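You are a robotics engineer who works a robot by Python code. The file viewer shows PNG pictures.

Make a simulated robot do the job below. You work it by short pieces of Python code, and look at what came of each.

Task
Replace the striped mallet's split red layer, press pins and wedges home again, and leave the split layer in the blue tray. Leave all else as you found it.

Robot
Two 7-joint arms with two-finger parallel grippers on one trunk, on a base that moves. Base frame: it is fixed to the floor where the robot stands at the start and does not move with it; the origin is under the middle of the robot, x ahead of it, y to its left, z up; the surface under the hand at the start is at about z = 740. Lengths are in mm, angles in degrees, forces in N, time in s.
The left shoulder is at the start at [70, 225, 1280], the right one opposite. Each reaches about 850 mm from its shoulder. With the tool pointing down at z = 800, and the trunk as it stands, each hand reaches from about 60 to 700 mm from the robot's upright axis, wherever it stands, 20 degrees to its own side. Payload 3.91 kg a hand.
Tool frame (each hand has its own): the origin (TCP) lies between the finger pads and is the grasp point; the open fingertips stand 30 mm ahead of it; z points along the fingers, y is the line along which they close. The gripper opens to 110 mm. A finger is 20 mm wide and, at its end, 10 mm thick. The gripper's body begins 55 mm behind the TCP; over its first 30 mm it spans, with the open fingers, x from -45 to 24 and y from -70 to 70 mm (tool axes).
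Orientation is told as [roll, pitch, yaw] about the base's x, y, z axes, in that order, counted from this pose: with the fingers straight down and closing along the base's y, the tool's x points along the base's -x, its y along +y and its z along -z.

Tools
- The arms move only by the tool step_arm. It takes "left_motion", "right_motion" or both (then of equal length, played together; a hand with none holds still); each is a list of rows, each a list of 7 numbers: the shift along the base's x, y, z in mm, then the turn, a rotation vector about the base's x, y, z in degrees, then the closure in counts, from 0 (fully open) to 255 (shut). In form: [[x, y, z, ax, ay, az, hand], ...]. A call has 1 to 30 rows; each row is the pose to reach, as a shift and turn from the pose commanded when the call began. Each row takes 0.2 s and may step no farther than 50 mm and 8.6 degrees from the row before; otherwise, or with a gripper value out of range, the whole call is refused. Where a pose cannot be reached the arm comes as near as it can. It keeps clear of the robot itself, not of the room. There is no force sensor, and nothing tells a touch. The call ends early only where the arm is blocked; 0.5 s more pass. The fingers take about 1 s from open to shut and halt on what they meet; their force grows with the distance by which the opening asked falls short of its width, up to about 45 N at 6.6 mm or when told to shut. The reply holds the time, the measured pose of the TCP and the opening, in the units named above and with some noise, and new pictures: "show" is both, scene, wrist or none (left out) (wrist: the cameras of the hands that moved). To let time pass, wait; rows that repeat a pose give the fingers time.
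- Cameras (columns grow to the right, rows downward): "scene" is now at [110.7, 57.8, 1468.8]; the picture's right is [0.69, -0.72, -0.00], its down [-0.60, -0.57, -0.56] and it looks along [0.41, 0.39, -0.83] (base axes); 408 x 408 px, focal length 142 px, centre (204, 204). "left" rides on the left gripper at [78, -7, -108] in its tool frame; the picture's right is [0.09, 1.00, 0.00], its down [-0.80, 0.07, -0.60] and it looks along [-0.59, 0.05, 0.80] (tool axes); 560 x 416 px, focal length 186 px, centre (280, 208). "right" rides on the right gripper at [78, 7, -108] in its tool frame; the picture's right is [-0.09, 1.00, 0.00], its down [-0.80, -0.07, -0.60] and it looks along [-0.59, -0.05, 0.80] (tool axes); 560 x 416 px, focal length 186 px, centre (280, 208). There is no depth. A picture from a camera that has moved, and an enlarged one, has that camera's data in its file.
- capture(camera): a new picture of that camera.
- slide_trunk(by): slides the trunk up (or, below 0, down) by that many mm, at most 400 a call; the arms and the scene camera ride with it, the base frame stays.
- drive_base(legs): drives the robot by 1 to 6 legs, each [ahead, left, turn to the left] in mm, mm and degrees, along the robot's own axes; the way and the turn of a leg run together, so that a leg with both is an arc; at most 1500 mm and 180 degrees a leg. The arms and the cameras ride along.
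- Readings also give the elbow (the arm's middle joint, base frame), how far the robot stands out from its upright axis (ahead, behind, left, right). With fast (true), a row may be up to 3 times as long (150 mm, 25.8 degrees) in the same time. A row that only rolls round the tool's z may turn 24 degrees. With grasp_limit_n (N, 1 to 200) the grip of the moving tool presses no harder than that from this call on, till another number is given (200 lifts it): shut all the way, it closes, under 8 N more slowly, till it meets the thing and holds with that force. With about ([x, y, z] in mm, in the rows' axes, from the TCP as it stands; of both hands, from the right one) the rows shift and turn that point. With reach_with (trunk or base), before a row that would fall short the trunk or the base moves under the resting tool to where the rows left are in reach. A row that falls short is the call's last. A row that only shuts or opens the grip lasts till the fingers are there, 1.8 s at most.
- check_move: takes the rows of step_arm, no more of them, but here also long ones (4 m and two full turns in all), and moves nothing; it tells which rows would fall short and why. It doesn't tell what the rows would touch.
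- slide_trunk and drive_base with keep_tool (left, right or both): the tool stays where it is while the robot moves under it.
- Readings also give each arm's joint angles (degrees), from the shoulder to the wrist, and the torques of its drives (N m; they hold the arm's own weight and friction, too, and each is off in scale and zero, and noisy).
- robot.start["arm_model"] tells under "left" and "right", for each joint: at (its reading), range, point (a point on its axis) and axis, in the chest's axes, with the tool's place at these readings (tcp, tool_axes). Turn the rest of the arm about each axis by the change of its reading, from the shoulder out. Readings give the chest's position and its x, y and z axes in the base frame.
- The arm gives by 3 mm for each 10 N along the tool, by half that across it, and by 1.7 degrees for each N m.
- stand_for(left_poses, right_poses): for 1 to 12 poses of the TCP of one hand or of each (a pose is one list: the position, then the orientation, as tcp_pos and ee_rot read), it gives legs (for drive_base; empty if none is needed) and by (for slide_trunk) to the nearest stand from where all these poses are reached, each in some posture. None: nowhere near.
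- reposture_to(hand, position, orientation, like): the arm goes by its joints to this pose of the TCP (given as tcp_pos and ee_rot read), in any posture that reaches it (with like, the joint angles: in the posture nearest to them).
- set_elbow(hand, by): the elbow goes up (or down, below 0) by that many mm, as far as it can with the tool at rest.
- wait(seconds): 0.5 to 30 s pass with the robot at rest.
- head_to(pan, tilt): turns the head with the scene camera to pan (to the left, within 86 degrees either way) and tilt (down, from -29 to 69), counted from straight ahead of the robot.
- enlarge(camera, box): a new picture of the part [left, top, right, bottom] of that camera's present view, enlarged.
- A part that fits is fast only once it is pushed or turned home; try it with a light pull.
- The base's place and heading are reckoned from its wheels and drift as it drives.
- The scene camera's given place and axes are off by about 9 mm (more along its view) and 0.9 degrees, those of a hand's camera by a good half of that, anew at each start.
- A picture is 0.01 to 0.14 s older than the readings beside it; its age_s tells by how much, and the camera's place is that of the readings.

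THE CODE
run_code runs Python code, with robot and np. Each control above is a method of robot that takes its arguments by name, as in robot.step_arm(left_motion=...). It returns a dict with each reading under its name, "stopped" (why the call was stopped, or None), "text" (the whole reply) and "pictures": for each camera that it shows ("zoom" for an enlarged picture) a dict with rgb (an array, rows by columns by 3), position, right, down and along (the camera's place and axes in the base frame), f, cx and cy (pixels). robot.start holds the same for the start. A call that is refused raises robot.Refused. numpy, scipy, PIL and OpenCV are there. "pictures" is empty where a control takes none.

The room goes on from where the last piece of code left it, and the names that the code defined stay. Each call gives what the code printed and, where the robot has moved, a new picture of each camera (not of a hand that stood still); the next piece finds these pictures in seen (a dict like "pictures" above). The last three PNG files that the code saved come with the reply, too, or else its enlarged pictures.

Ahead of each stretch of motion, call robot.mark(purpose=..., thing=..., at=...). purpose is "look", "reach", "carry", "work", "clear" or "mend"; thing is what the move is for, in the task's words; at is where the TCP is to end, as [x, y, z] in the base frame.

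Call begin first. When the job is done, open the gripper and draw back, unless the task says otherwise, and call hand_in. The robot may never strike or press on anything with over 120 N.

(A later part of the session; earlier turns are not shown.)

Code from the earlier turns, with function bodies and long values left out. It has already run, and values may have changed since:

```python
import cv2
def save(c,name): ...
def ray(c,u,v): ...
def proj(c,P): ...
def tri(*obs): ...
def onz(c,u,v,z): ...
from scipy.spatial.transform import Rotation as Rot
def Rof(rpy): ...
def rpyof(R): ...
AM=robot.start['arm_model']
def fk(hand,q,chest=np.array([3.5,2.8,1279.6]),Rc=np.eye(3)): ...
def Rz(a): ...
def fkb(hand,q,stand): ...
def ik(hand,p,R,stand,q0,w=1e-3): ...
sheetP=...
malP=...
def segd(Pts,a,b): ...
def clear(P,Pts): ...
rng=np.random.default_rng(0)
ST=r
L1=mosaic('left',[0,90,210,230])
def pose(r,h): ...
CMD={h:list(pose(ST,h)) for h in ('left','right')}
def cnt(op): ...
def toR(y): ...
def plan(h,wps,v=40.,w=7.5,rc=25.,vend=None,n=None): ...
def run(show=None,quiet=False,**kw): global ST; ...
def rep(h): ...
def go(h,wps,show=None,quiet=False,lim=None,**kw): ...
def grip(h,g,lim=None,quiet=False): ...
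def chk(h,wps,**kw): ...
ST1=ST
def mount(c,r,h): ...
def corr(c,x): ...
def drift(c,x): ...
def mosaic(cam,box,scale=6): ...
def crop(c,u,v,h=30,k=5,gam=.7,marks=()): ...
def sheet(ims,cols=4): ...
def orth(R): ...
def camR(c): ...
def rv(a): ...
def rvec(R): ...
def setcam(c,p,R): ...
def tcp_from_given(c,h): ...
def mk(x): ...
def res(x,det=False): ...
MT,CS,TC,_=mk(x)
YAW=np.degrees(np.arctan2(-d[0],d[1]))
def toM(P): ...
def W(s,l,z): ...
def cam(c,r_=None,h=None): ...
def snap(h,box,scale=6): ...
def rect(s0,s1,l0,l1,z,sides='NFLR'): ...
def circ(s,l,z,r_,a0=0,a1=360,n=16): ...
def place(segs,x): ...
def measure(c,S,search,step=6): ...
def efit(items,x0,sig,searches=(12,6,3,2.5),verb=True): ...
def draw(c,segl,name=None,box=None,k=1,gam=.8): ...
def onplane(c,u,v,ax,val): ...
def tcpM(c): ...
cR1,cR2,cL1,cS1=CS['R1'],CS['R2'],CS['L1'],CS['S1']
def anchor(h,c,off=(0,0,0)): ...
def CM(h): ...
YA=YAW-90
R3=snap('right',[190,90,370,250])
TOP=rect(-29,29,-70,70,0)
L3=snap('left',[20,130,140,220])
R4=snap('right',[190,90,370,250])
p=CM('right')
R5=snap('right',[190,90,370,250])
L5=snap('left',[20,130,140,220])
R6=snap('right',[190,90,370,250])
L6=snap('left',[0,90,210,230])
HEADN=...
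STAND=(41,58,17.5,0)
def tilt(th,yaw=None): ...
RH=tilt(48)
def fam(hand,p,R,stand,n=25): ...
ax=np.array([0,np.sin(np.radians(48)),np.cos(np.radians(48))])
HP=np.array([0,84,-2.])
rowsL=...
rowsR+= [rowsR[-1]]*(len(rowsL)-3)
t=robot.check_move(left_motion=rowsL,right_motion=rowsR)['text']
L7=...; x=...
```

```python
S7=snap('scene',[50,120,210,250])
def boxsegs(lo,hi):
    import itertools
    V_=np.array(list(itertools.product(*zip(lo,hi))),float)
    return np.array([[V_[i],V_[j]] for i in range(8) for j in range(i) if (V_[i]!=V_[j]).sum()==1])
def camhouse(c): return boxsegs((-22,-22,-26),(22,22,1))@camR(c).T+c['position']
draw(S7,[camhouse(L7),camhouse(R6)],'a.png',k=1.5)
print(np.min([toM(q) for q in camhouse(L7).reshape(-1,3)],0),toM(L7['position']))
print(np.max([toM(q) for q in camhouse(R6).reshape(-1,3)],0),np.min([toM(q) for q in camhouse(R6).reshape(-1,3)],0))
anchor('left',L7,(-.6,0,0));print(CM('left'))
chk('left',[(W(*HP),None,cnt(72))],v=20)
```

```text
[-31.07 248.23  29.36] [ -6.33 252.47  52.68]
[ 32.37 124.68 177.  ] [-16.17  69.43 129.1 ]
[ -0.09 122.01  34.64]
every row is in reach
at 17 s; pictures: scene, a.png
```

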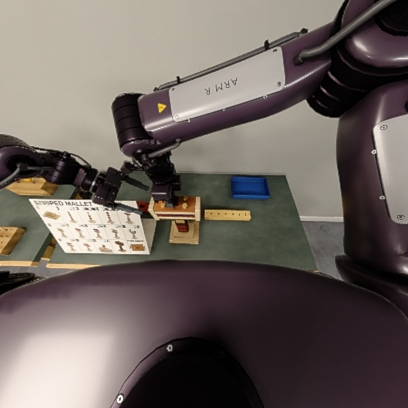

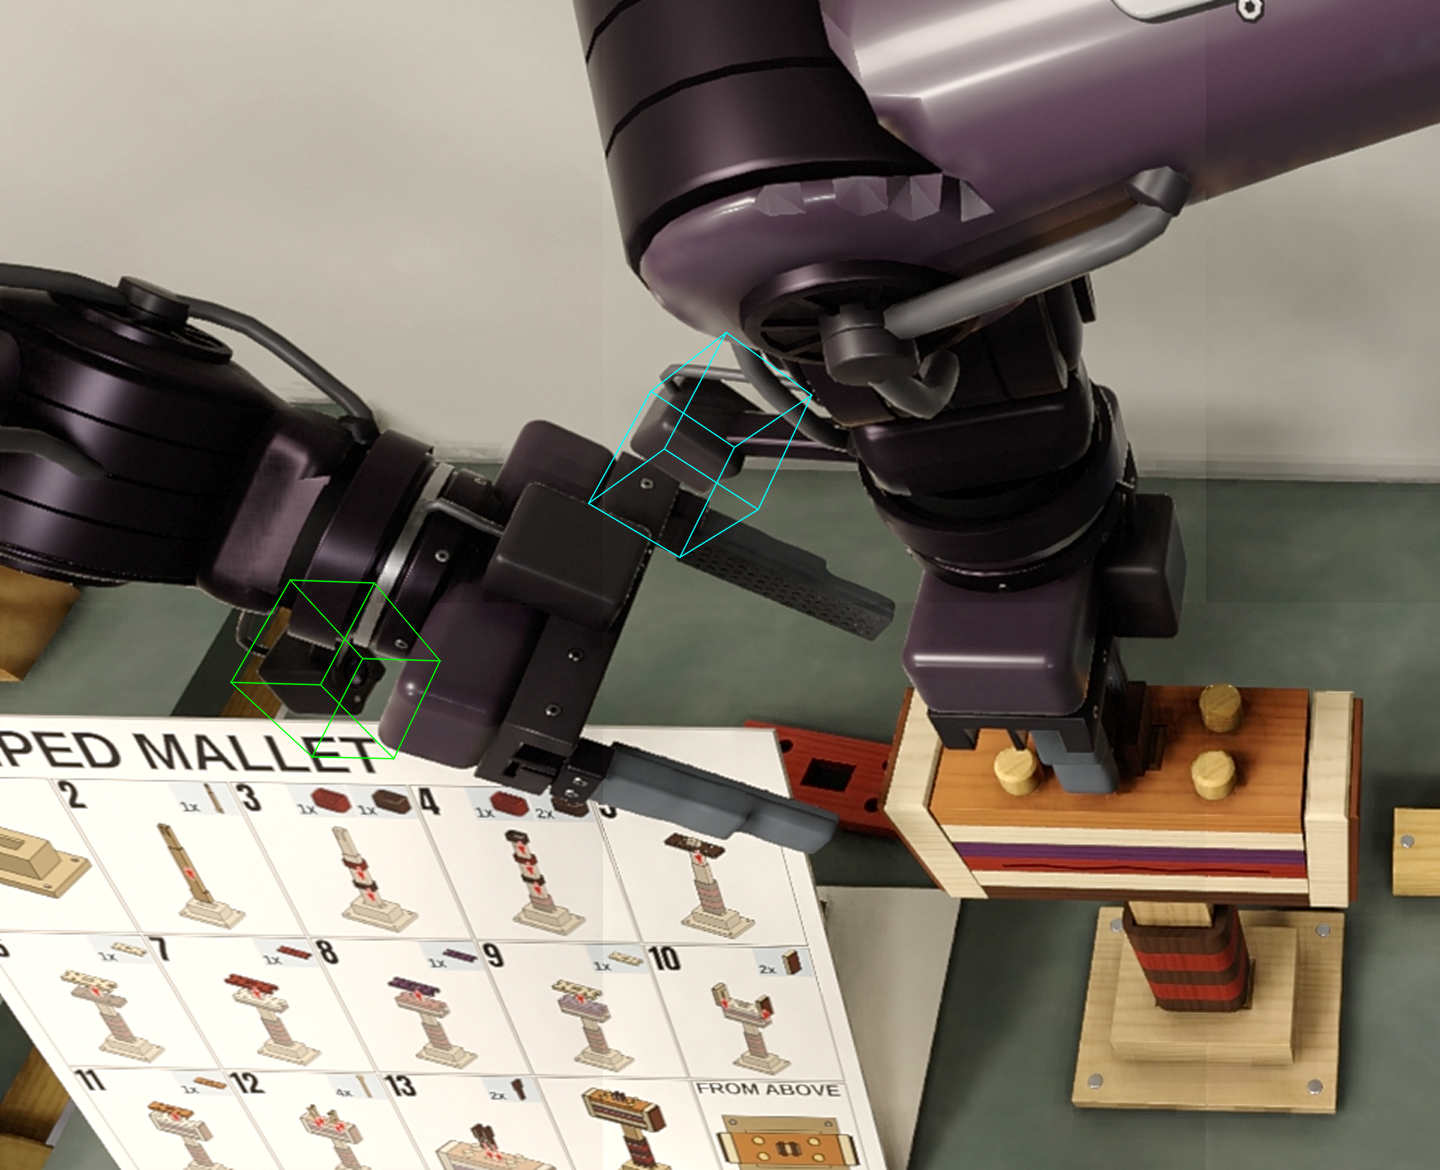

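```python
HP=np.array([0,82,-6.])
robot.mark(purpose='reach',thing="striped mallet's head, to hold it down",at=W(*HP).tolist())
go('left',[(W(*HP),None,cnt(70))],v=20)
grip('left',255)
p=CM('right')
robot.mark(purpose='work',thing="pull out the left wedge",at=W(p[0],p[1],p[2]+16).tolist())
go('right',[(W(p[0],p[1],p[2]+16),None,None)],n=5);rep('left')
R8=snap('right',[190,90,370,250]);print(tcpM(R8))
L8=snap('left',[190,60,370,240]);print(tcpM(L8))
save(R8,'a.png');save(L8,'b.png')
```

```text
left t 19.1 pos [ 341.6  340.2 1045.2] rot [-0.4, -48.2, -73.5] err [-1.29 -1.54  1.06] open 74.7 
   q [20.9, 75.5, -22.9, 123.8, -65.4, 25.5, 42.7] tau [9.22, 11.73, 6.29, 2.15, 0.78, 0.5, 0.01] chest [43.8, 63.0, 1279.4]
left t 20.2 pos [ 341.7  340.1 1045.3] rot [0.0, -48.0, -73.6] err [-1.19 -1.64  1.16] open 57.7 
   q [20.9, 75.6, -22.8, 124.1, -65.3, 25.1, 42.9] tau [8.58, 12.77, 6.34, 2.68, 0.81, 0.56, -0.03] chest [43.9, 63.0, 1279.4]
right t 21.6 pos [ 363.3  273.2 1103.2] rot [-0.2, -0.2, -73.7] err [-0.53  1.14  2.61] open 26.9 
   q [123.8, -5.5, -104.9, 96.0, -67.9, 31.6, -75.7] tau [13.8, 6.7, 7.46, -4.73, 0.48, 0.06, -0.12] chest [43.6, 62.7, 1279.5]
left t 21.6 pos [ 341.5  340.  1045.4] rot [0.0, -48.0, -73.7] err [-1.39 -1.74  1.26] open 57.7 
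   q [20.9, 75.6, -22.9, 124.0, -65.4, 25.2, 42.7] tau [8.91, 12.51, 6.44, 2.71, 0.92, 0.45, -0.05] chest [43.6, 62.7, 1279.5]
(array([-0.04, 10.65, 52.43]), array([ -0.16,  -0.18, -90.16]))
(array([-1.49, 80.3 , -5.24]), array([  0.01, -48.04, -90.15]))
at 22 s; pictures: scene, right, left, a.png, b.png
```

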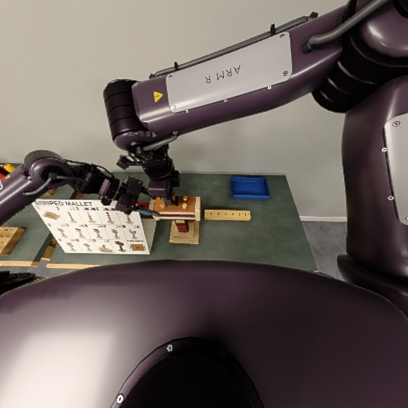

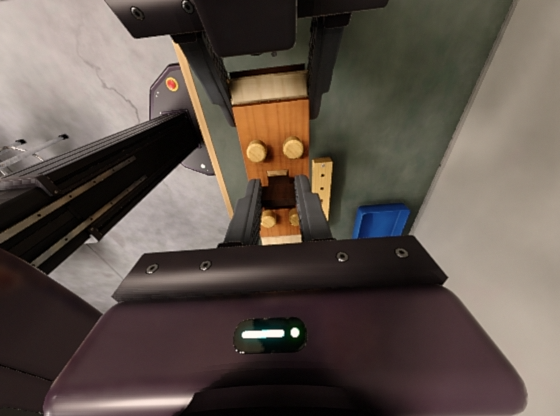

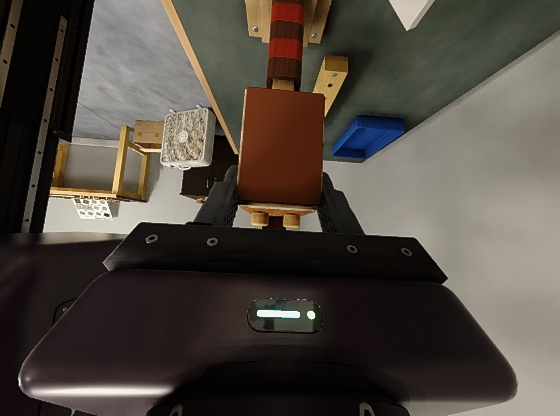

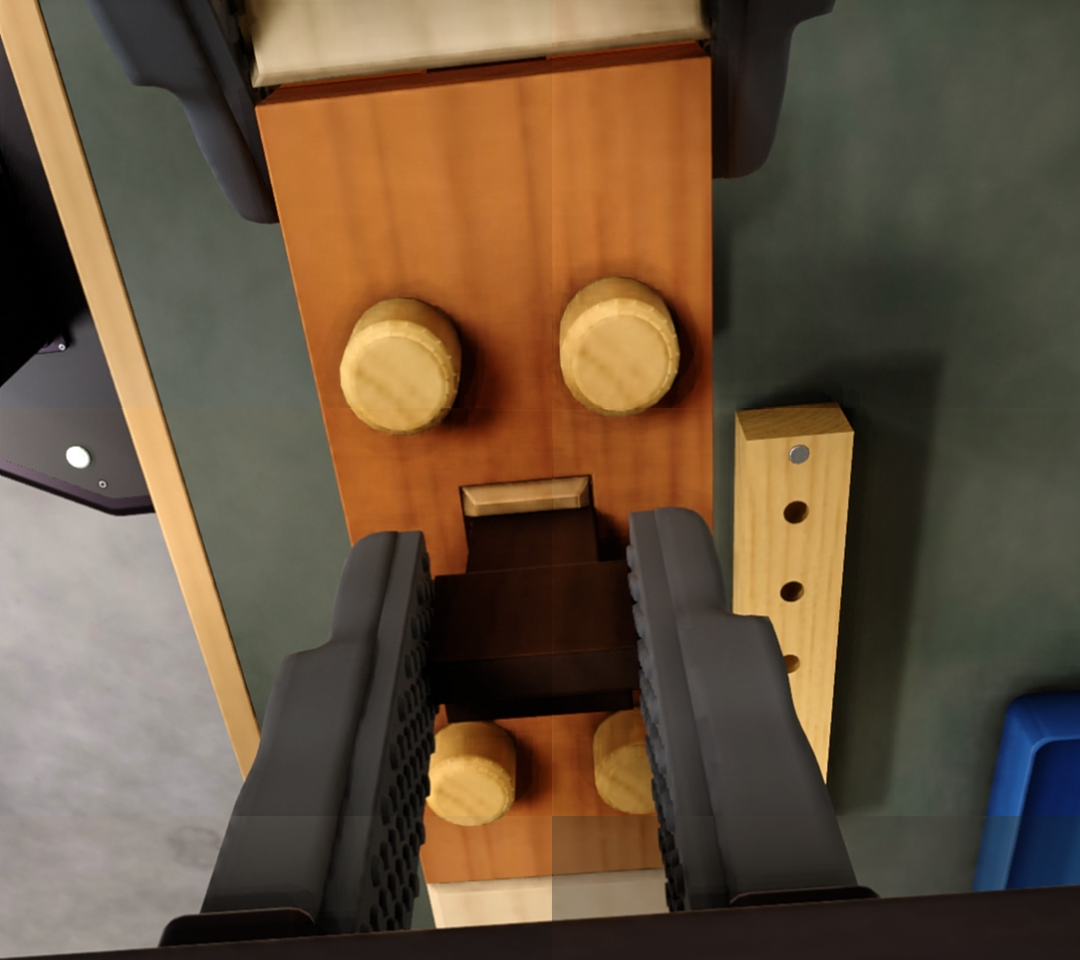

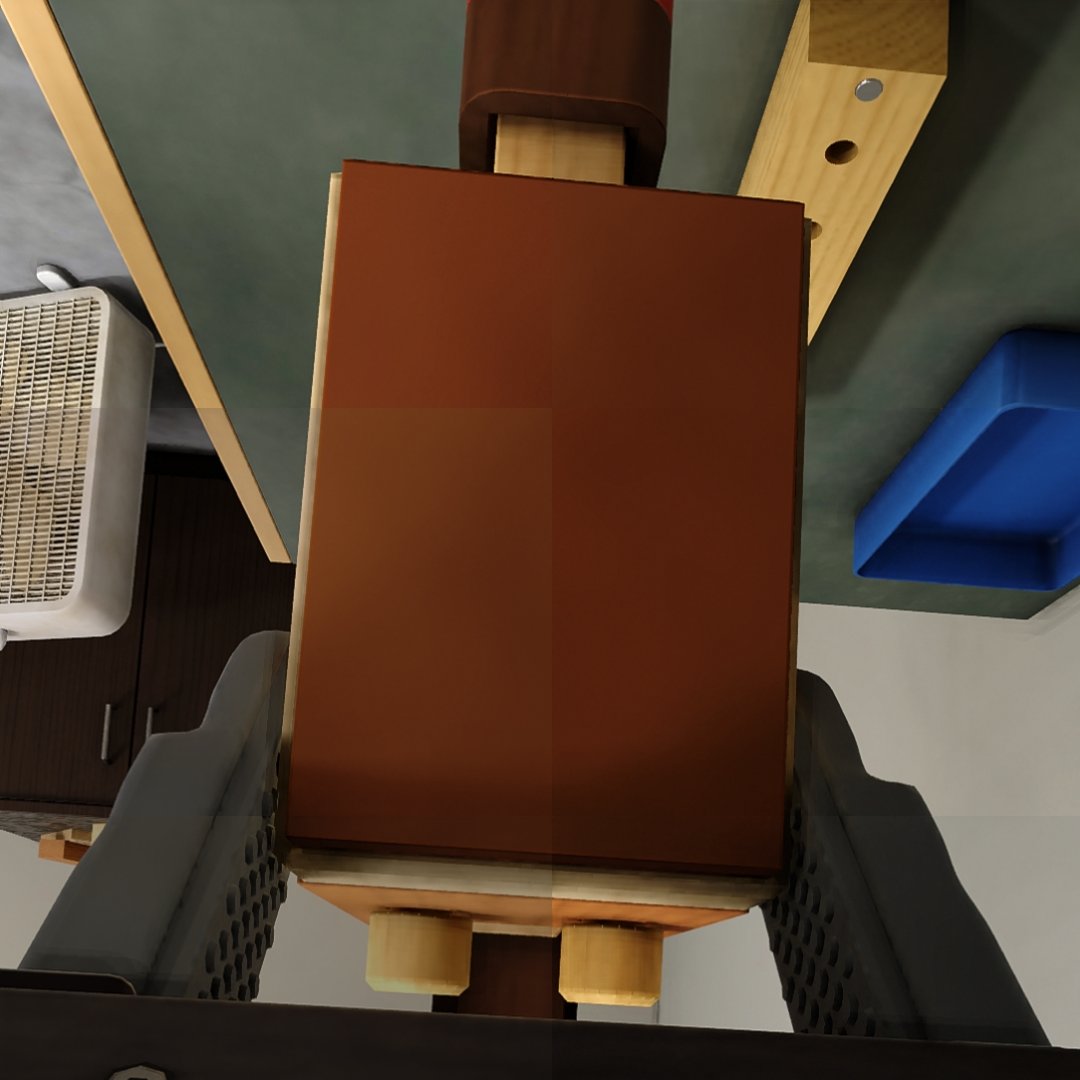

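```python
x=efit([(R8,lambda x:place(TOP,x))],np.zeros(6),[2,2,2,.1,.1,.3]);print(tcpM(R8)[0]-x[:3])
anchor('right',R8);p=CM('right')
tg=(100.6,-329.3,-188)
wp=[(W(p[0],p[1],122),None,None),(W(70,-170,122),None,None),(W(tg[0],tg[1],-100),None,None),(W(*tg),None,None)]
chk('right',wp,v=42,rc=30)
robot.mark(purpose='carry',thing="left wedge to the rack",at=W(*tg).tolist())
go('right',wp,v=42,rc=30)
R9=snap('right',[200,70,370,250]);print(tcpM(R9));draw(R9,[],'a.png')
```

```text
fit [-0.82  0.03 -0.97 -0.18 -0.09  0.13] n 137 inl 0.92 med 0.14
[ 0.78 10.62 53.4 ]
every row is in reach
right t 25.5 pos [554.3 -26.7 863.9] rot [-0.2, 0.0, -73.5] err [-1.76 -2.6   1.76] open 26.9 
   q [92.7, 42.9, -124.0, 95.9, -57.8, -1.1, -127.0] tau [16.18, 1.73, 7.12, -0.72, 0.18, 0.04, -0.17] chest [44.5, 60.9, 1282.4]
(array([  98.36, -331.75, -186.39]), array([ -0.19,  -0.02, -89.99]))
at 25 s; pictures: scene, right, a.png
```

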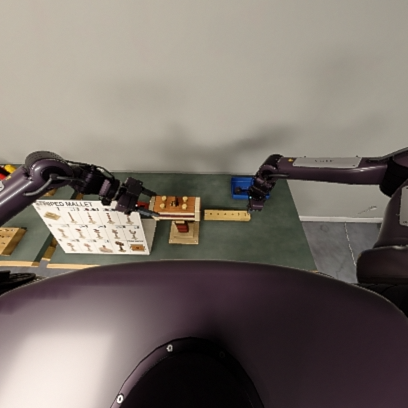

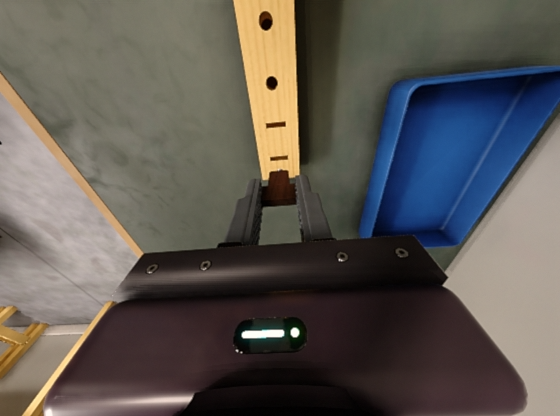

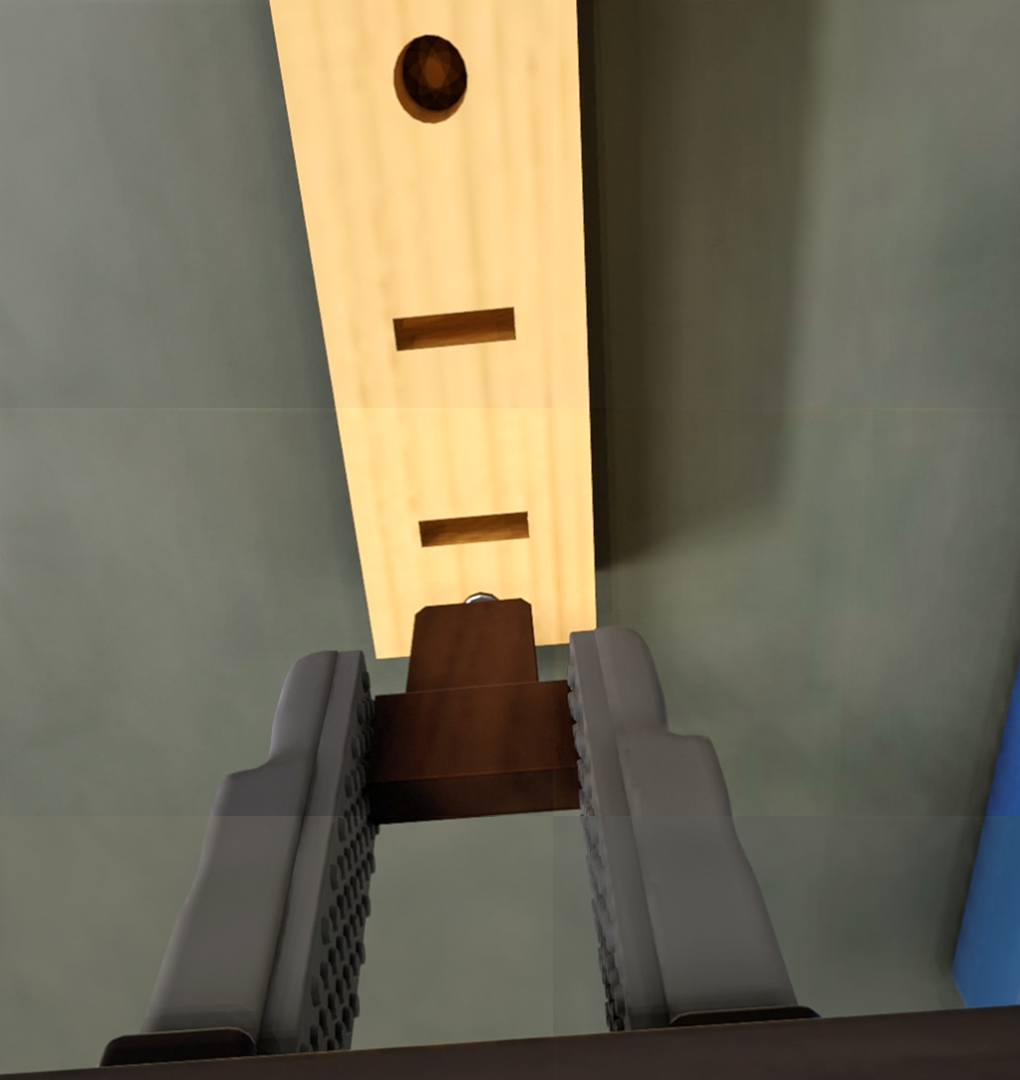

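```python
R9w=snap('right',[210,5,350,190])
def rackm(w=22.,sw=9.8,st=2.6,hs=(0,1,2,3),sl=(0,1)):
    S=rect(-w,w,-126,126,0,'NF')+rect(-w,w,-126,126,0,'LR')
    for i in hs: S+=circ(0,HL[i],0,5.3)
    for i in sl: S+=rect(-sw,sw,SL[i]-st,SL[i]+st,0)
    return S
RC=np.array([100.5,-230.6,-281.5]);HL=[90.4,50.1,9.9,-30.3];SL=[-65.4,-100.6]
def f(x):
    S=rect(-x[6],x[6],-126,126,0,'NF')+rect(-x[6],x[6],x[7],x[8],0,'LR')
    for i in range(4): S+=circ(0,HL[0]-i*x[9],0,5.3)
    for i in range(2): S+=rect(-x[10],x[10],x[12+i]-x[11],x[12+i]+x[11],0)
    return S
# joint fit over three views; each has its own small shift
x=efit([(cR1,lambda x:place(f(x),x[:6])),(R9w,lambda x:place(f(x),x[:6]+np.r_[x[14:17],0,0,0])),(R8,lambda x:place(f(x),x[:6]+np.r_[x[17:20],0,0,0]))],
  np.r_[RC,0,0,0,22,-126,126,40.25,9.8,2.6,SL,np.zeros(6)],[2,2,2,.1,.1,.5,1,2,2,.5,1,1,1,1]+[1.2]*6)
XR=x.copy();RACK=f(x)
draw(R9w,[place(RACK,x[:6]+np.r_[x[14:17],0,0,0])],'b.png')
t=tcpM(R9)[0];print(t)
for nm,uv,l in [('shoulder',(376,696),3.2),('shoulder',(567,681),3.2),('top',(373,783),3.2),('top',(577,767),3.2),('topfar',(380,824),-3.2),('blade',(407,692),2),('blade',(538,682),2),('tip',(415,614),2),('tip',(531,605),2),('tip',(425,607),2),('tip',(522,599),2),('tip1',(425,607),1),('tip1',(522,599),1)]:
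    print(nm,onplane(R9,*uv,1,t[1]-2.1+l)-t)
```

```text
fit [ 100.18 -230.33 -279.19    0.03   -0.03   -0.02   22.05 -124.61  125.43   40.     10.04    2.51  -64.64  -99.62   -1.71   -1.28   -0.78   -1.01
   -0.04   -1.81] n 488 inl 0.89 med 0.15
[  98.36 -331.75 -186.39]
shoulder [-13.71   1.1  -32.53]
shoulder [ 13.46   1.1  -32.39]
top [-12.46   1.1  -10.26]
top [ 13.27   1.1  -10.33]
topfar [-12.49  -5.3  -10.22]
blade [ -9.55  -0.1  -35.12]
blade [  9.41  -0.1  -34.94]
tip [ -9.54  -0.1  -60.83]
tip [  9.4   -0.1  -60.52]
tip [ -7.98  -0.1  -63.16]
tip [  8.02  -0.1  -63.07]
tip1 [ -8.18  -1.1  -65.32]
tip1 [  8.02  -1.1  -65.23]
at 25 s; pictures: b.png
```

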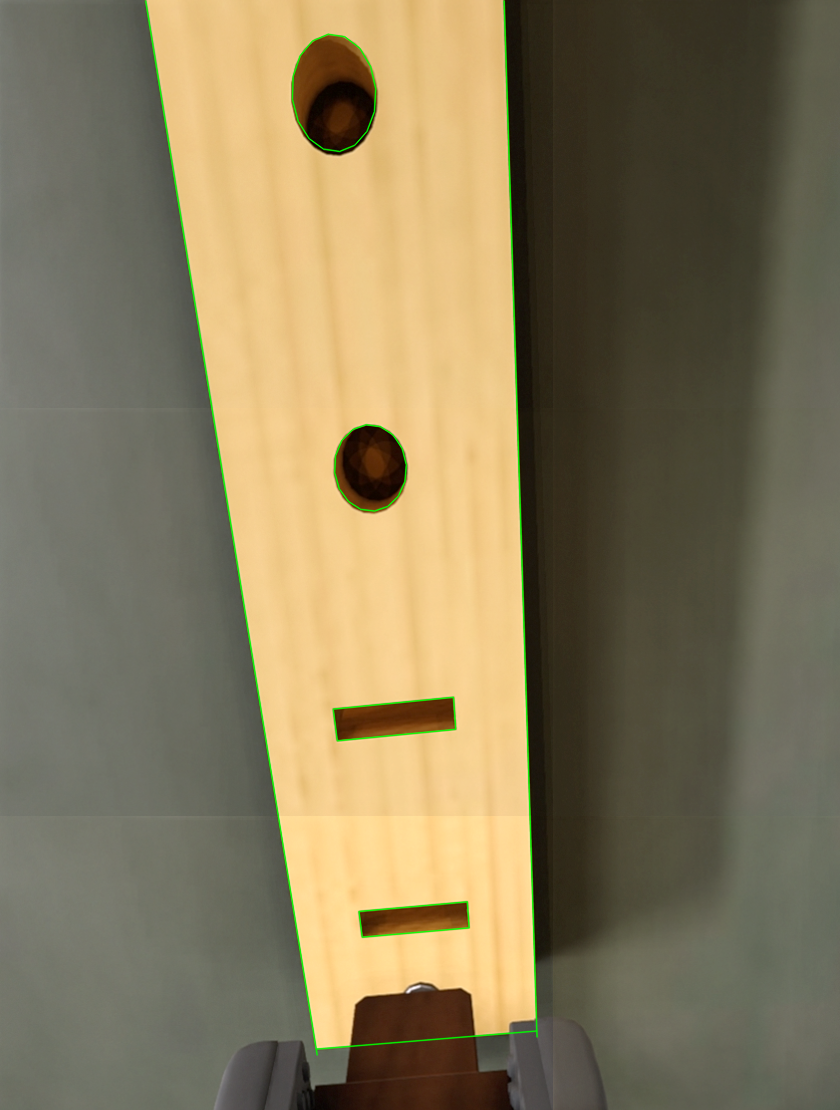

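```python
HL=[90.4,50.4,10.4,-29.6];SL=[-64.62,-99.62]
xr=XR[:6]+np.r_[XR[14:17],0,0,0]
efit([(R9w,lambda x:place(circ(0,HL[2],x[0],5.3,20,160,8)+circ(0,HL[3],x[0],5.3,200,340,8),xr))],[-28],[5],searches=(8,4,2))
for z in (-20,-25,-30,-35): print(z,proj(R9w,place([[(0,HL[2],z),(0,HL[3],z)]],xr)))
print('rack bottom',onplane(R8,838,403,1,XR[1]+125.4+XR[18]),onplane(R8,736,410,1,XR[1]+125.4+XR[18]),onplane(R8,853,431,1,XR[1]+125.4+XR[18]))
print('rack bottom L',onplane(L7,898,55,1,XR[1]+125.4),onplane(L7,905,0,1,XR[1]+125.4))
save(np.hstack([crop(R9w,335,100,70,4),crop(R9w,372,466,70,4)]),'a.png')
```

```text
fit [-25.4] n 22 inl 0.50 med 1.05
-20 [[[342.05 124.09]
  [374.16 461.72]]]
-25 [[[343.91 130.75]
  [375.1  460.27]]]
-30 [[[345.68 137.1 ]
  [375.99 458.87]]]
-35 [[[347.37 143.14]
  [376.85 457.53]]]
rack bottom [ 121.63 -104.96 -311.46] [  77.77 -104.96 -313.94] [ 121.16 -104.96 -280.74]
rack bottom L [  77.14 -104.93 -277.75] [  78.73 -104.93 -298.81]
at 25 s; pictures: a.png
```

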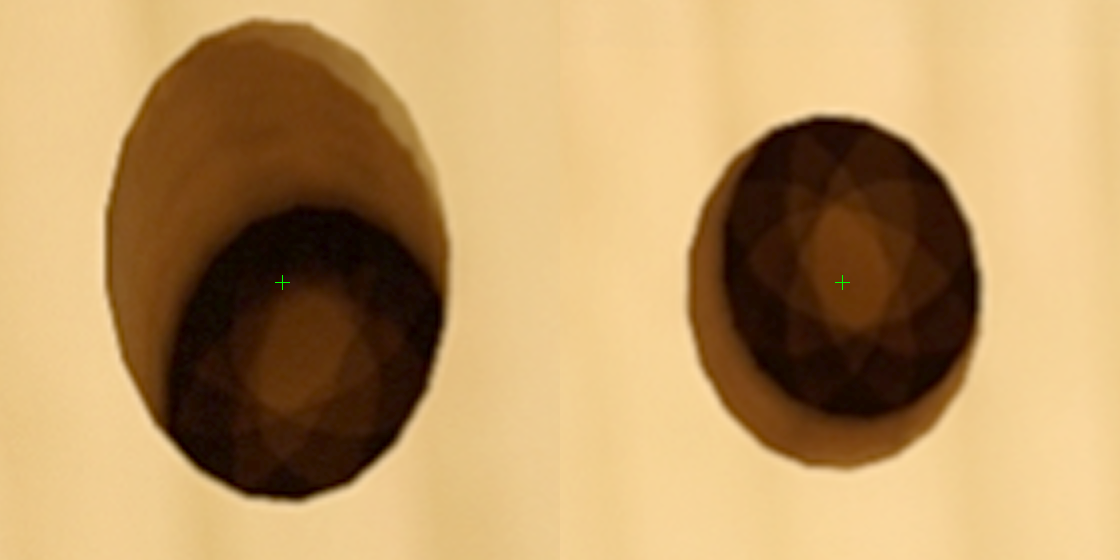

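```python
RACK=rect(-22,22,-124.6,125.4,0)
for l in HL: RACK+=circ(0,l,0,5.3)
for l in SL: RACK+=rect(-10,10,l-2.5,l+2.5,0)
RC=np.array([100.2,-230.3,-280.0])
def fitrack(c,verb=True): return efit([(c,lambda x:place(RACK,x))],np.r_[RC,0,0,0],[3,3,3,.1,.1,.3],searches=(16,8,4,2.5),verb=verb)
def rel(c,x,ref=np.zeros(3)):
    """tcp in nominal M coordinates, given fit x of an object whose nominal place is ref"""
    return tcpM(c)[0]-(x[:3]-ref)
def setM(h,p): CMD[h][0]=W(*p)
x=fitrack(R9w);p=rel(R9w,x,RC);print(p);setM('right',p)
tg=np.array([RC[0]+.05,RC[1]+SL[1]+2.1,-280+65+4])
go('right',[(W(*tg),None,None)],n=4)
R10=snap('right',[210,5,350,220]);x=fitrack(R10);p=rel(R10,x,RC);print(p,p-tg)
draw(R10,[place(RACK,x)],'a.png',box=[100,700,750,1290])
```

```text
fit [  98.49 -231.61 -279.85    0.1     0.01   -0.04] n 182 inl 0.81 med 0.18
[ 100.07 -330.43 -186.55]
right t 26.5 pos [554.6 -22.  839.1] rot [-0.1, 0.0, -73.5] err [-0.7   0.78 -0.04] open 26.9 
   q [89.4, 40.8, -124.5, 92.6, -55.0, -1.9, -127.8] tau [15.93, 1.06, 6.97, -1.14, 0.18, 0.04, -0.1] chest [44.6, 61.3, 1282.0]
fit [  99.28 -229.94 -279.83    0.07    0.02    0.02] n 165 inl 0.71 med 0.36
[ 101.1  -328.1  -211.39] [ 0.85 -0.28 -0.39]
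at 27 s; pictures: scene, right, a.png
```

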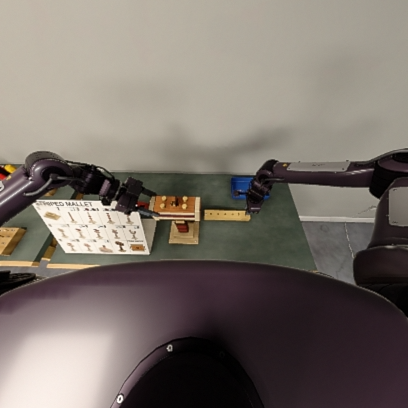

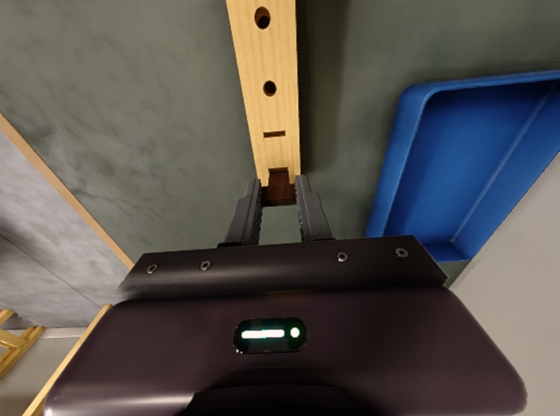

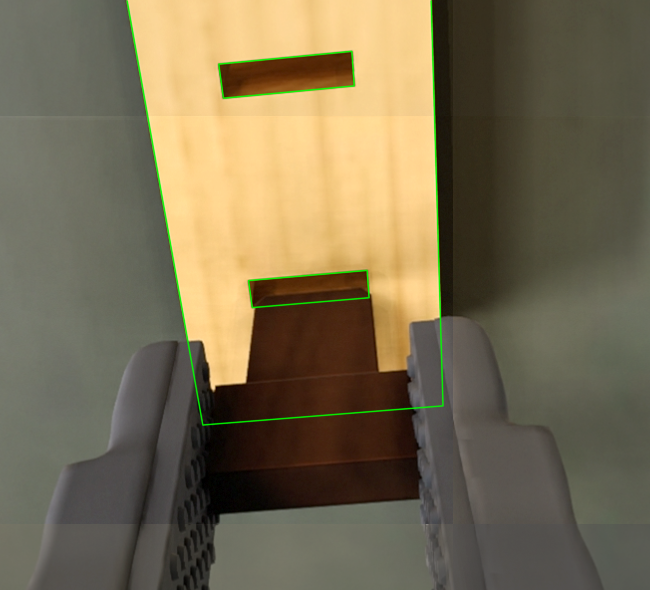

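```python
setM('right',p)
robot.mark(purpose='carry',thing="left wedge into the rack's slot",at=W(tg[0],tg[1],-238).tolist())
go('right',[(W(tg[0],tg[1],p[2]-2),None,None),(W(tg[0],tg[1],-238),None,None)],n=6,rc=1)
R11=snap('right',[210,5,350,220]);x=fitrack(R11);p=rel(R11,x,RC);print(p,p-tg)
draw(R11,[place(RACK,x)],'a.png',box=[100,700,750,1290])
```

```text
right t 28.0 pos [554.4 -22.7 812.4] rot [-0.1, 0.0, -73.5] err [-0.9   0.08  0.26] open 26.9 
   q [84.0, 40.5, -121.6, 89.3, -54.4, -4.2, -130.3] tau [15.97, 1.85, 6.81, -0.62, -0.06, 0.32, -0.14] chest [44.1, 62.1, 1280.5]
fit [  99.   -229.95 -281.2    -0.11   -0.      0.09] n 182 inl 0.66 med 0.70
[  99.85 -328.03 -237.28] [ -0.4   -0.21 -26.28]
at 28 s; pictures: scene, right, a.png
```

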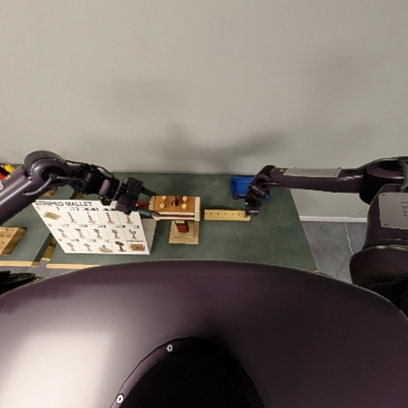

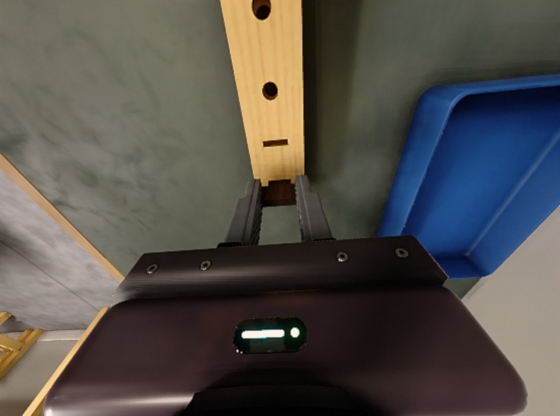

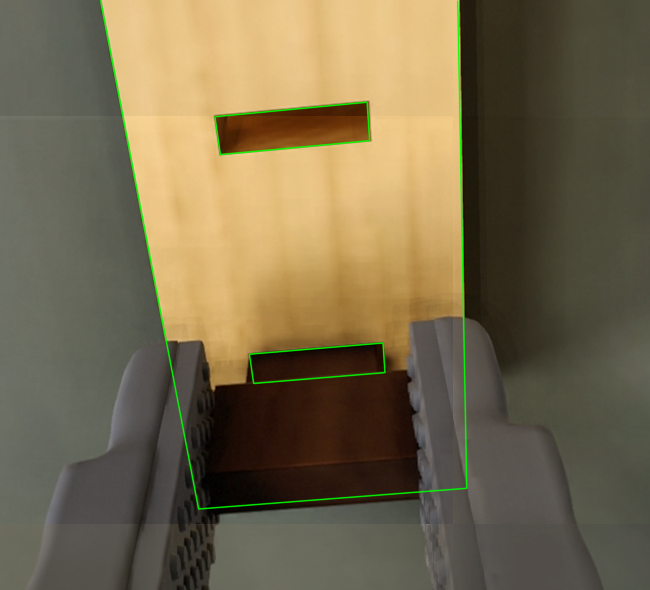

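```python
# refine the rack's model on the close views
def f(x):
    S=rect(-x[0],x[0],-124.6,125.4,0,'NF')
    for i in range(2,4): S+=circ(0,HL[i],0,x[1])
    S+=rect(-x[2],x[2],x[4]-x[3],x[4]+x[3],0)
    return S
xs=[fitrack(c,False) for c in (R9w,R10,R11)]
y=efit([(c,(lambda x,j=j:place(f(x),x[5+6*j:11+6*j]))) for j,c in enumerate((R9w,R10,R11))],np.r_[22,5.3,10,2.5,SL[0],xs[0],xs[1],xs[2]],[.5,.5,.5,.5,.5]+[2,2,2,.1,.1,.3]*3,searches=(6,3,2))
setM('right',p)
robot.mark(purpose='clear',thing="left wedge in the rack",at=W(p[0],p[1],-170).tolist())
grip('right',cnt(42),quiet=True)
tg=np.array([0,-5.3,36.])
robot.mark(purpose='reach',thing="striped mallet's right wedge",at=W(*tg).tolist())
wp=[(W(p[0],p[1],-130),None,None),(W(70,-180,95),None,None),(W(tg[0],tg[1],95),None,None),(W(*tg),None,None)]
go('right',wp,v=42,rc=30)
R12=snap('right',[190,90,370,250])
def fittop(c,verb=True): return efit([(c,lambda x:place(TOP,x))],np.zeros(6),[3,3,3,.15,.15,.4],searches=(16,8,4,2.5),verb=verb)
x=fittop(R12);p=rel(R12,x);print(p,p-tg)
draw(R12,[place(TOP,x)],'a.png')
```

```text
fit [  22.06    5.49   10.1     2.55  -64.55   98.46 -231.77 -280.24    0.11   -0.     -0.03   99.24 -230.11 -280.13    0.09   -0.01    0.03   99.21
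 -229.87 -280.88   -0.14   -0.02   -0.02] n 428 inl 0.99 med 0.16
right t 32.8 pos [ 368.4  256.8 1084.1] rot [-0.2, -0.1, -73.5] err [ 0.74 -1.23 -2.04] open 41.8 
   q [122.7, -3.0, -107.4, 99.9, -65.1, 28.9, -74.8] tau [13.57, 7.3, 6.81, -4.46, 0.18, 0.01, -0.12] chest [43.9, 63.3, 1278.6]
fit [-0.9   2.8   2.91  0.07 -0.14  0.29] n 87 inl 0.90 med 0.10
[ 1.16 -9.35 30.61] [ 1.16 -4.05 -5.39]
at 33 s; pictures: scene, right, a.png
```

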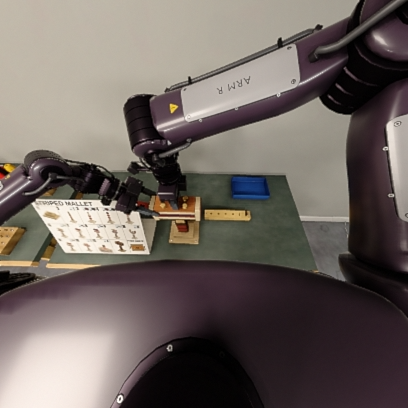

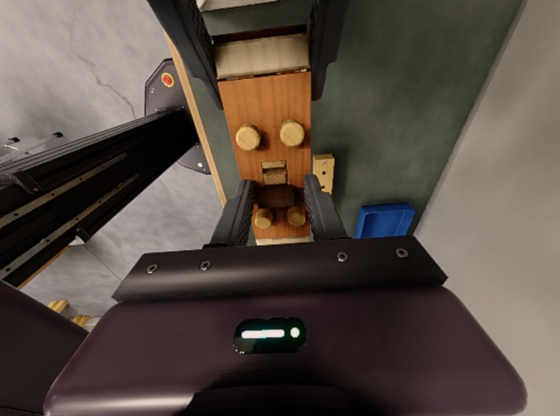

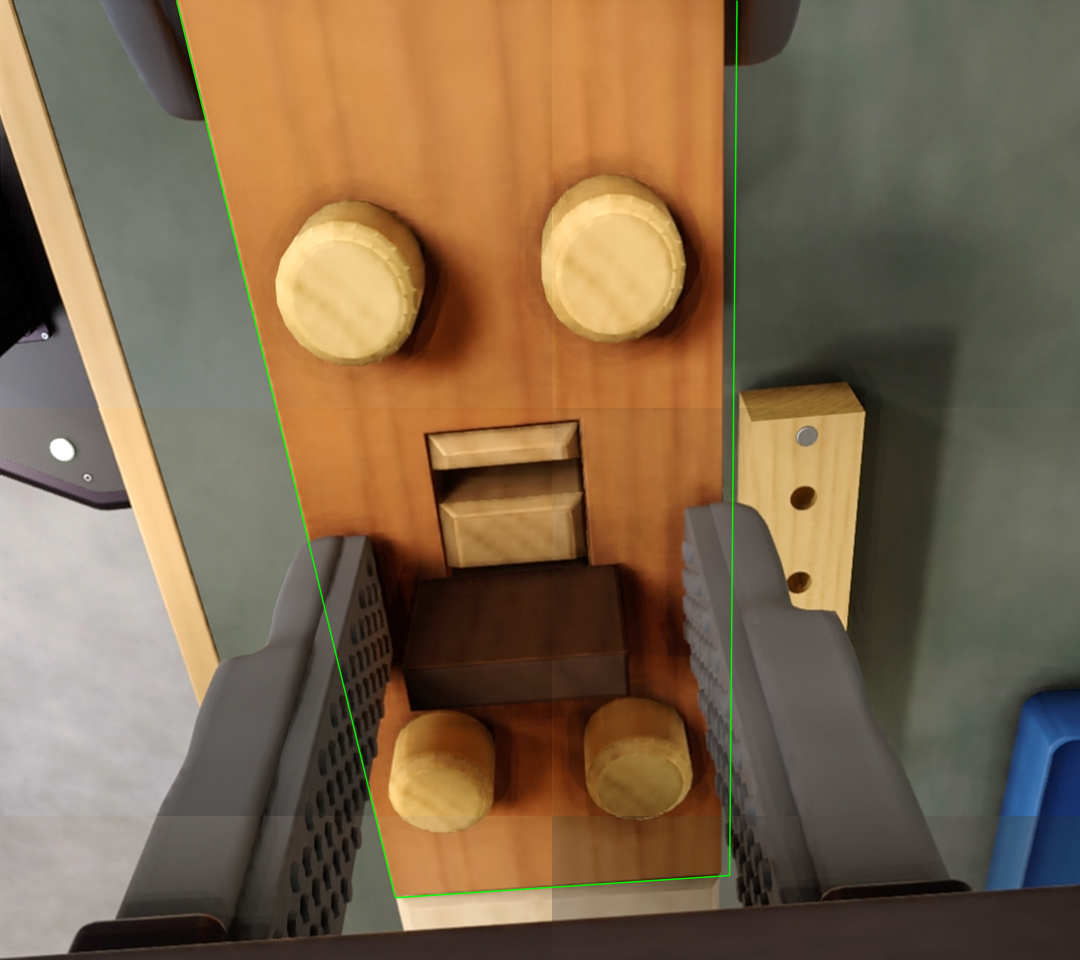

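```python
def gridfit(c,segs,x0,rng_=(4,4,3),st=(.4,.4,.75)):
    im=cv2.GaussianBlur((c['rgb']/255.).astype(np.float32)**.6,(0,0),2.)
    gx=cv2.Sobel(im,cv2.CV_32F,1,0)/8;gy=cv2.Sobel(im,cv2.CV_32F,0,1)/8
    S=place(segs,np.array(x0,float));P=[];N=[]
    for a,b in S:
        ua,ub=proj(c,a),proj(c,b);L=np.linalg.norm(ub-ua);k=int(np.clip(L/12,1,25));d=(ub-ua)/max(L,1e-6)
        for u in (np.arange(k)+.5)/k: P.append(a+u*(b-a));N.append([-d[1],d[0]])
    P=np.array(P);N=np.array(N)
    G=np.stack(np.meshgrid(*[np.arange(-r_,r_+1e-6,s_) for r_,s_ in zip(rng_,st)],indexing='ij'),-1).reshape(-1,3)
    U=np.round(proj(c,P[None]+(G@Rz(YAW).T)[:,None])).astype(int)
    ok=(U[...,0]>=0)&(U[...,1]>=0)&(U[...,0]<im.shape[1])&(U[...,1]<im.shape[0]);ok=ok.all(0)
    U=U[:,ok];N=N[ok]
    g=np.linalg.norm(gx[U[...,1],U[...,0]]*N[None,:,:1]+gy[U[...,1],U[...,0]]*N[None,:,1:],axis=-1)
    sc=np.sqrt(np.minimum(g,.04)).mean(1)
    x=np.array(x0,float);x[:3]+=G[np.argmax(sc)];return x
def fit(c,segs,x0,sig=(2,2,2,.15,.15,.4),verb=True,**kw):
    x=gridfit(c,segs,x0,**kw)
    return efit([(c,lambda x:place(segs,x))],x,sig,searches=(5,3,2),verb=verb)
RACK=rect(-22.05,22.05,-124.6,125.4,0)
for l in HL: RACK+=circ(0,l,0,5.49)
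for l in SL: RACK+=rect(-10.1,10.1,l-2.55,l+2.55,0)
def fitrack(c,verb=True): return fit(c,RACK,np.r_[RC,0,0,0],verb=verb)
R12=snap('right',[190,45,370,250])
x=fit(R12,TOP,np.zeros(6));p=rel(R12,x);print(p,p-tg)
y=efit([(R12,lambda y:place(rect(y[0],y[1],-15,y[2],0,'NFL'),x))],[-10.5,10.5,15.3],[1]*3,searches=(5,3,2))
for sg in (-1,1): efit([(R12,lambda y:place(circ(y[0],y[1],y[3],y[2]),x))],[15.2*sg,37,6.5,12],[1,1,1,.01],searches=(5,3,2))
for z in (0,-.5,-1): print([onplane(R12,u,v+270,2,z+x[2])-x[:3] for u,v in [(443,442),(562,433),(444,471),(564,461),(456,517),(566,509)]])
draw(R12,[place(TOP+rect(y[0],y[1],-15,y[2],0,'NFL')+circ(-15.2,37,12,6.5)+circ(15.2,37,12,6.5),x)],'a.png')
```

```text
fit [-1.82 -0.01 -0.22 -0.16 -0.16  0.28] n 147 inl 0.96 med 0.18
[ 2.08 -6.54 33.74] [ 2.08 -1.24 -2.26]
fit [-10.32  10.25  15.12] n 69 inl 0.93 med 0.15
fit [-14.91  36.53   6.53  12.  ] n 37 inl 0.81 med 0.27
fit [15.37 36.46  6.51 12.  ] n 40 inl 0.93 med 0.25
[array([-7.98, 13.9 , -0.  ]), array([ 7.85, 13.73, -0.  ]), array([-8.43,  9.78, -0.  ]), array([ 7.81,  9.76, -0.  ]), array([-7.73,  2.84, -0.  ]), array([ 7.54,  2.69, -0.  ])]
[array([-8.04, 13.69, -0.5 ]), array([ 7.84, 13.52, -0.5 ]), array([-8.49,  9.56, -0.5 ]), array([ 7.8 ,  9.54, -0.5 ]), array([-7.79,  2.6 , -0.5 ]), array([ 7.53,  2.44, -0.5 ])]
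[array([-8.11, 13.48, -1.  ]), array([ 7.83, 13.31, -1.  ]), array([-8.56,  9.34, -1.  ]), array([ 7.79,  9.32, -1.  ]), array([-7.85,  2.35, -1.  ]), array([ 7.53,  2.19, -1.  ])]
at 33 s; pictures: a.png
```

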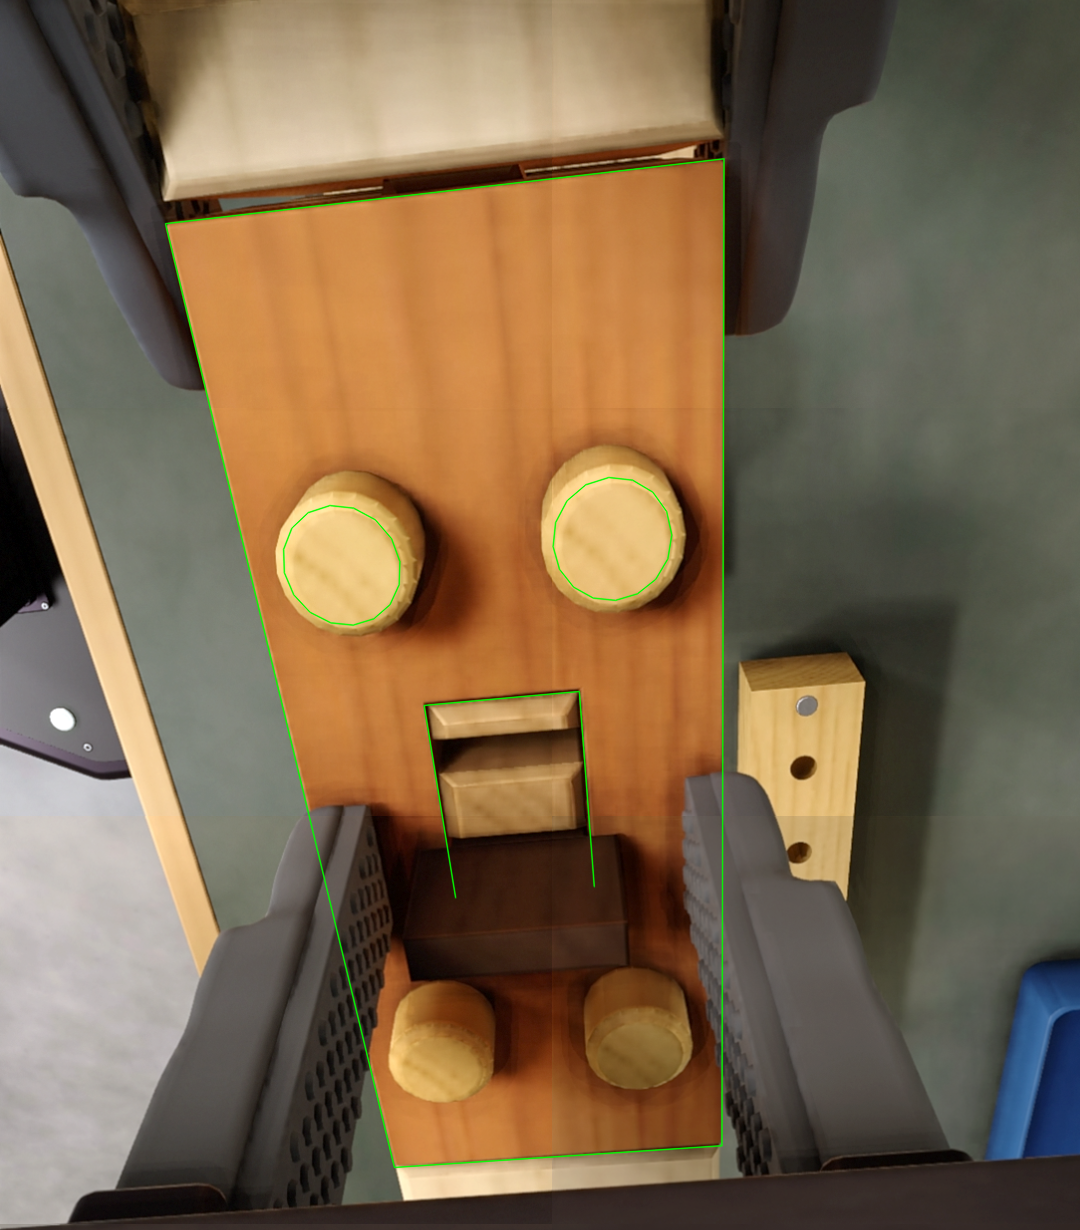

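```python
TOPF=TOP+rect(-10.3,10.3,-15.3,15.3,0)
setM('right',p)
go('right',[(W(*tg),None,cnt(34))],n=2,quiet=True)
robot.mark(purpose='work',thing="pull out the right wedge",at=W(tg[0],tg[1],78).tolist())
grip('right',255)
go('right',[(W(tg[0],tg[1],78),None,None)],n=8);rep('left')
R13=snap('right',[190,45,370,250]);x=fit(R13,TOPF,np.zeros(6));p=rel(R13,x);print(p,p-tg)
t=tcpM(R13)[0]
draw(R13,[place(TOPF,x)],'a.png')
```

```text
right t 34.1 pos [ 366.3  258.9 1085.6] rot [-0.4, -0.2, -73.5] err [-1.36  0.87 -0.54] open 26.8 
   q [122.9, -3.5, -107.2, 99.5, -65.3, 29.2, -74.7] tau [14.26, 7.07, 7.26, -4.77, 0.17, 0.05, -0.15] chest [44.1, 63.2, 1278.6]
right t 36.0 pos [ 364.7  258.9 1128.3] rot [-0.5, -0.2, -73.5] err [-2.96  0.87  0.16] open 26.8 
   q [127.2, -2.2, -103.9, 98.6, -68.5, 34.5, -76.2] tau [13.67, 7.11, 6.88, -5.6, 0.02, 0.16, -0.18] chest [43.9, 63.1, 1278.6]
left t 36.0 pos [ 342.6  339.8 1045.2] rot [0.1, -48.0, -73.7] err [-0.29 -1.94  1.06] open 57.7 
   q [21.0, 75.5, -22.9, 123.9, -65.5, 25.2, 42.7] tau [8.95, 12.37, 6.53, 2.23, 0.86, 0.42, -0.01] chest [43.9, 63.1, 1278.6]
fit [-1.48  0.04  1.48 -0.28 -0.02  0.16] n 211 inl 0.89 med 0.16
[-0.65 -4.15 76.94] [-0.65  1.15 40.94]
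at 36 s; pictures: scene, right, a.png
```

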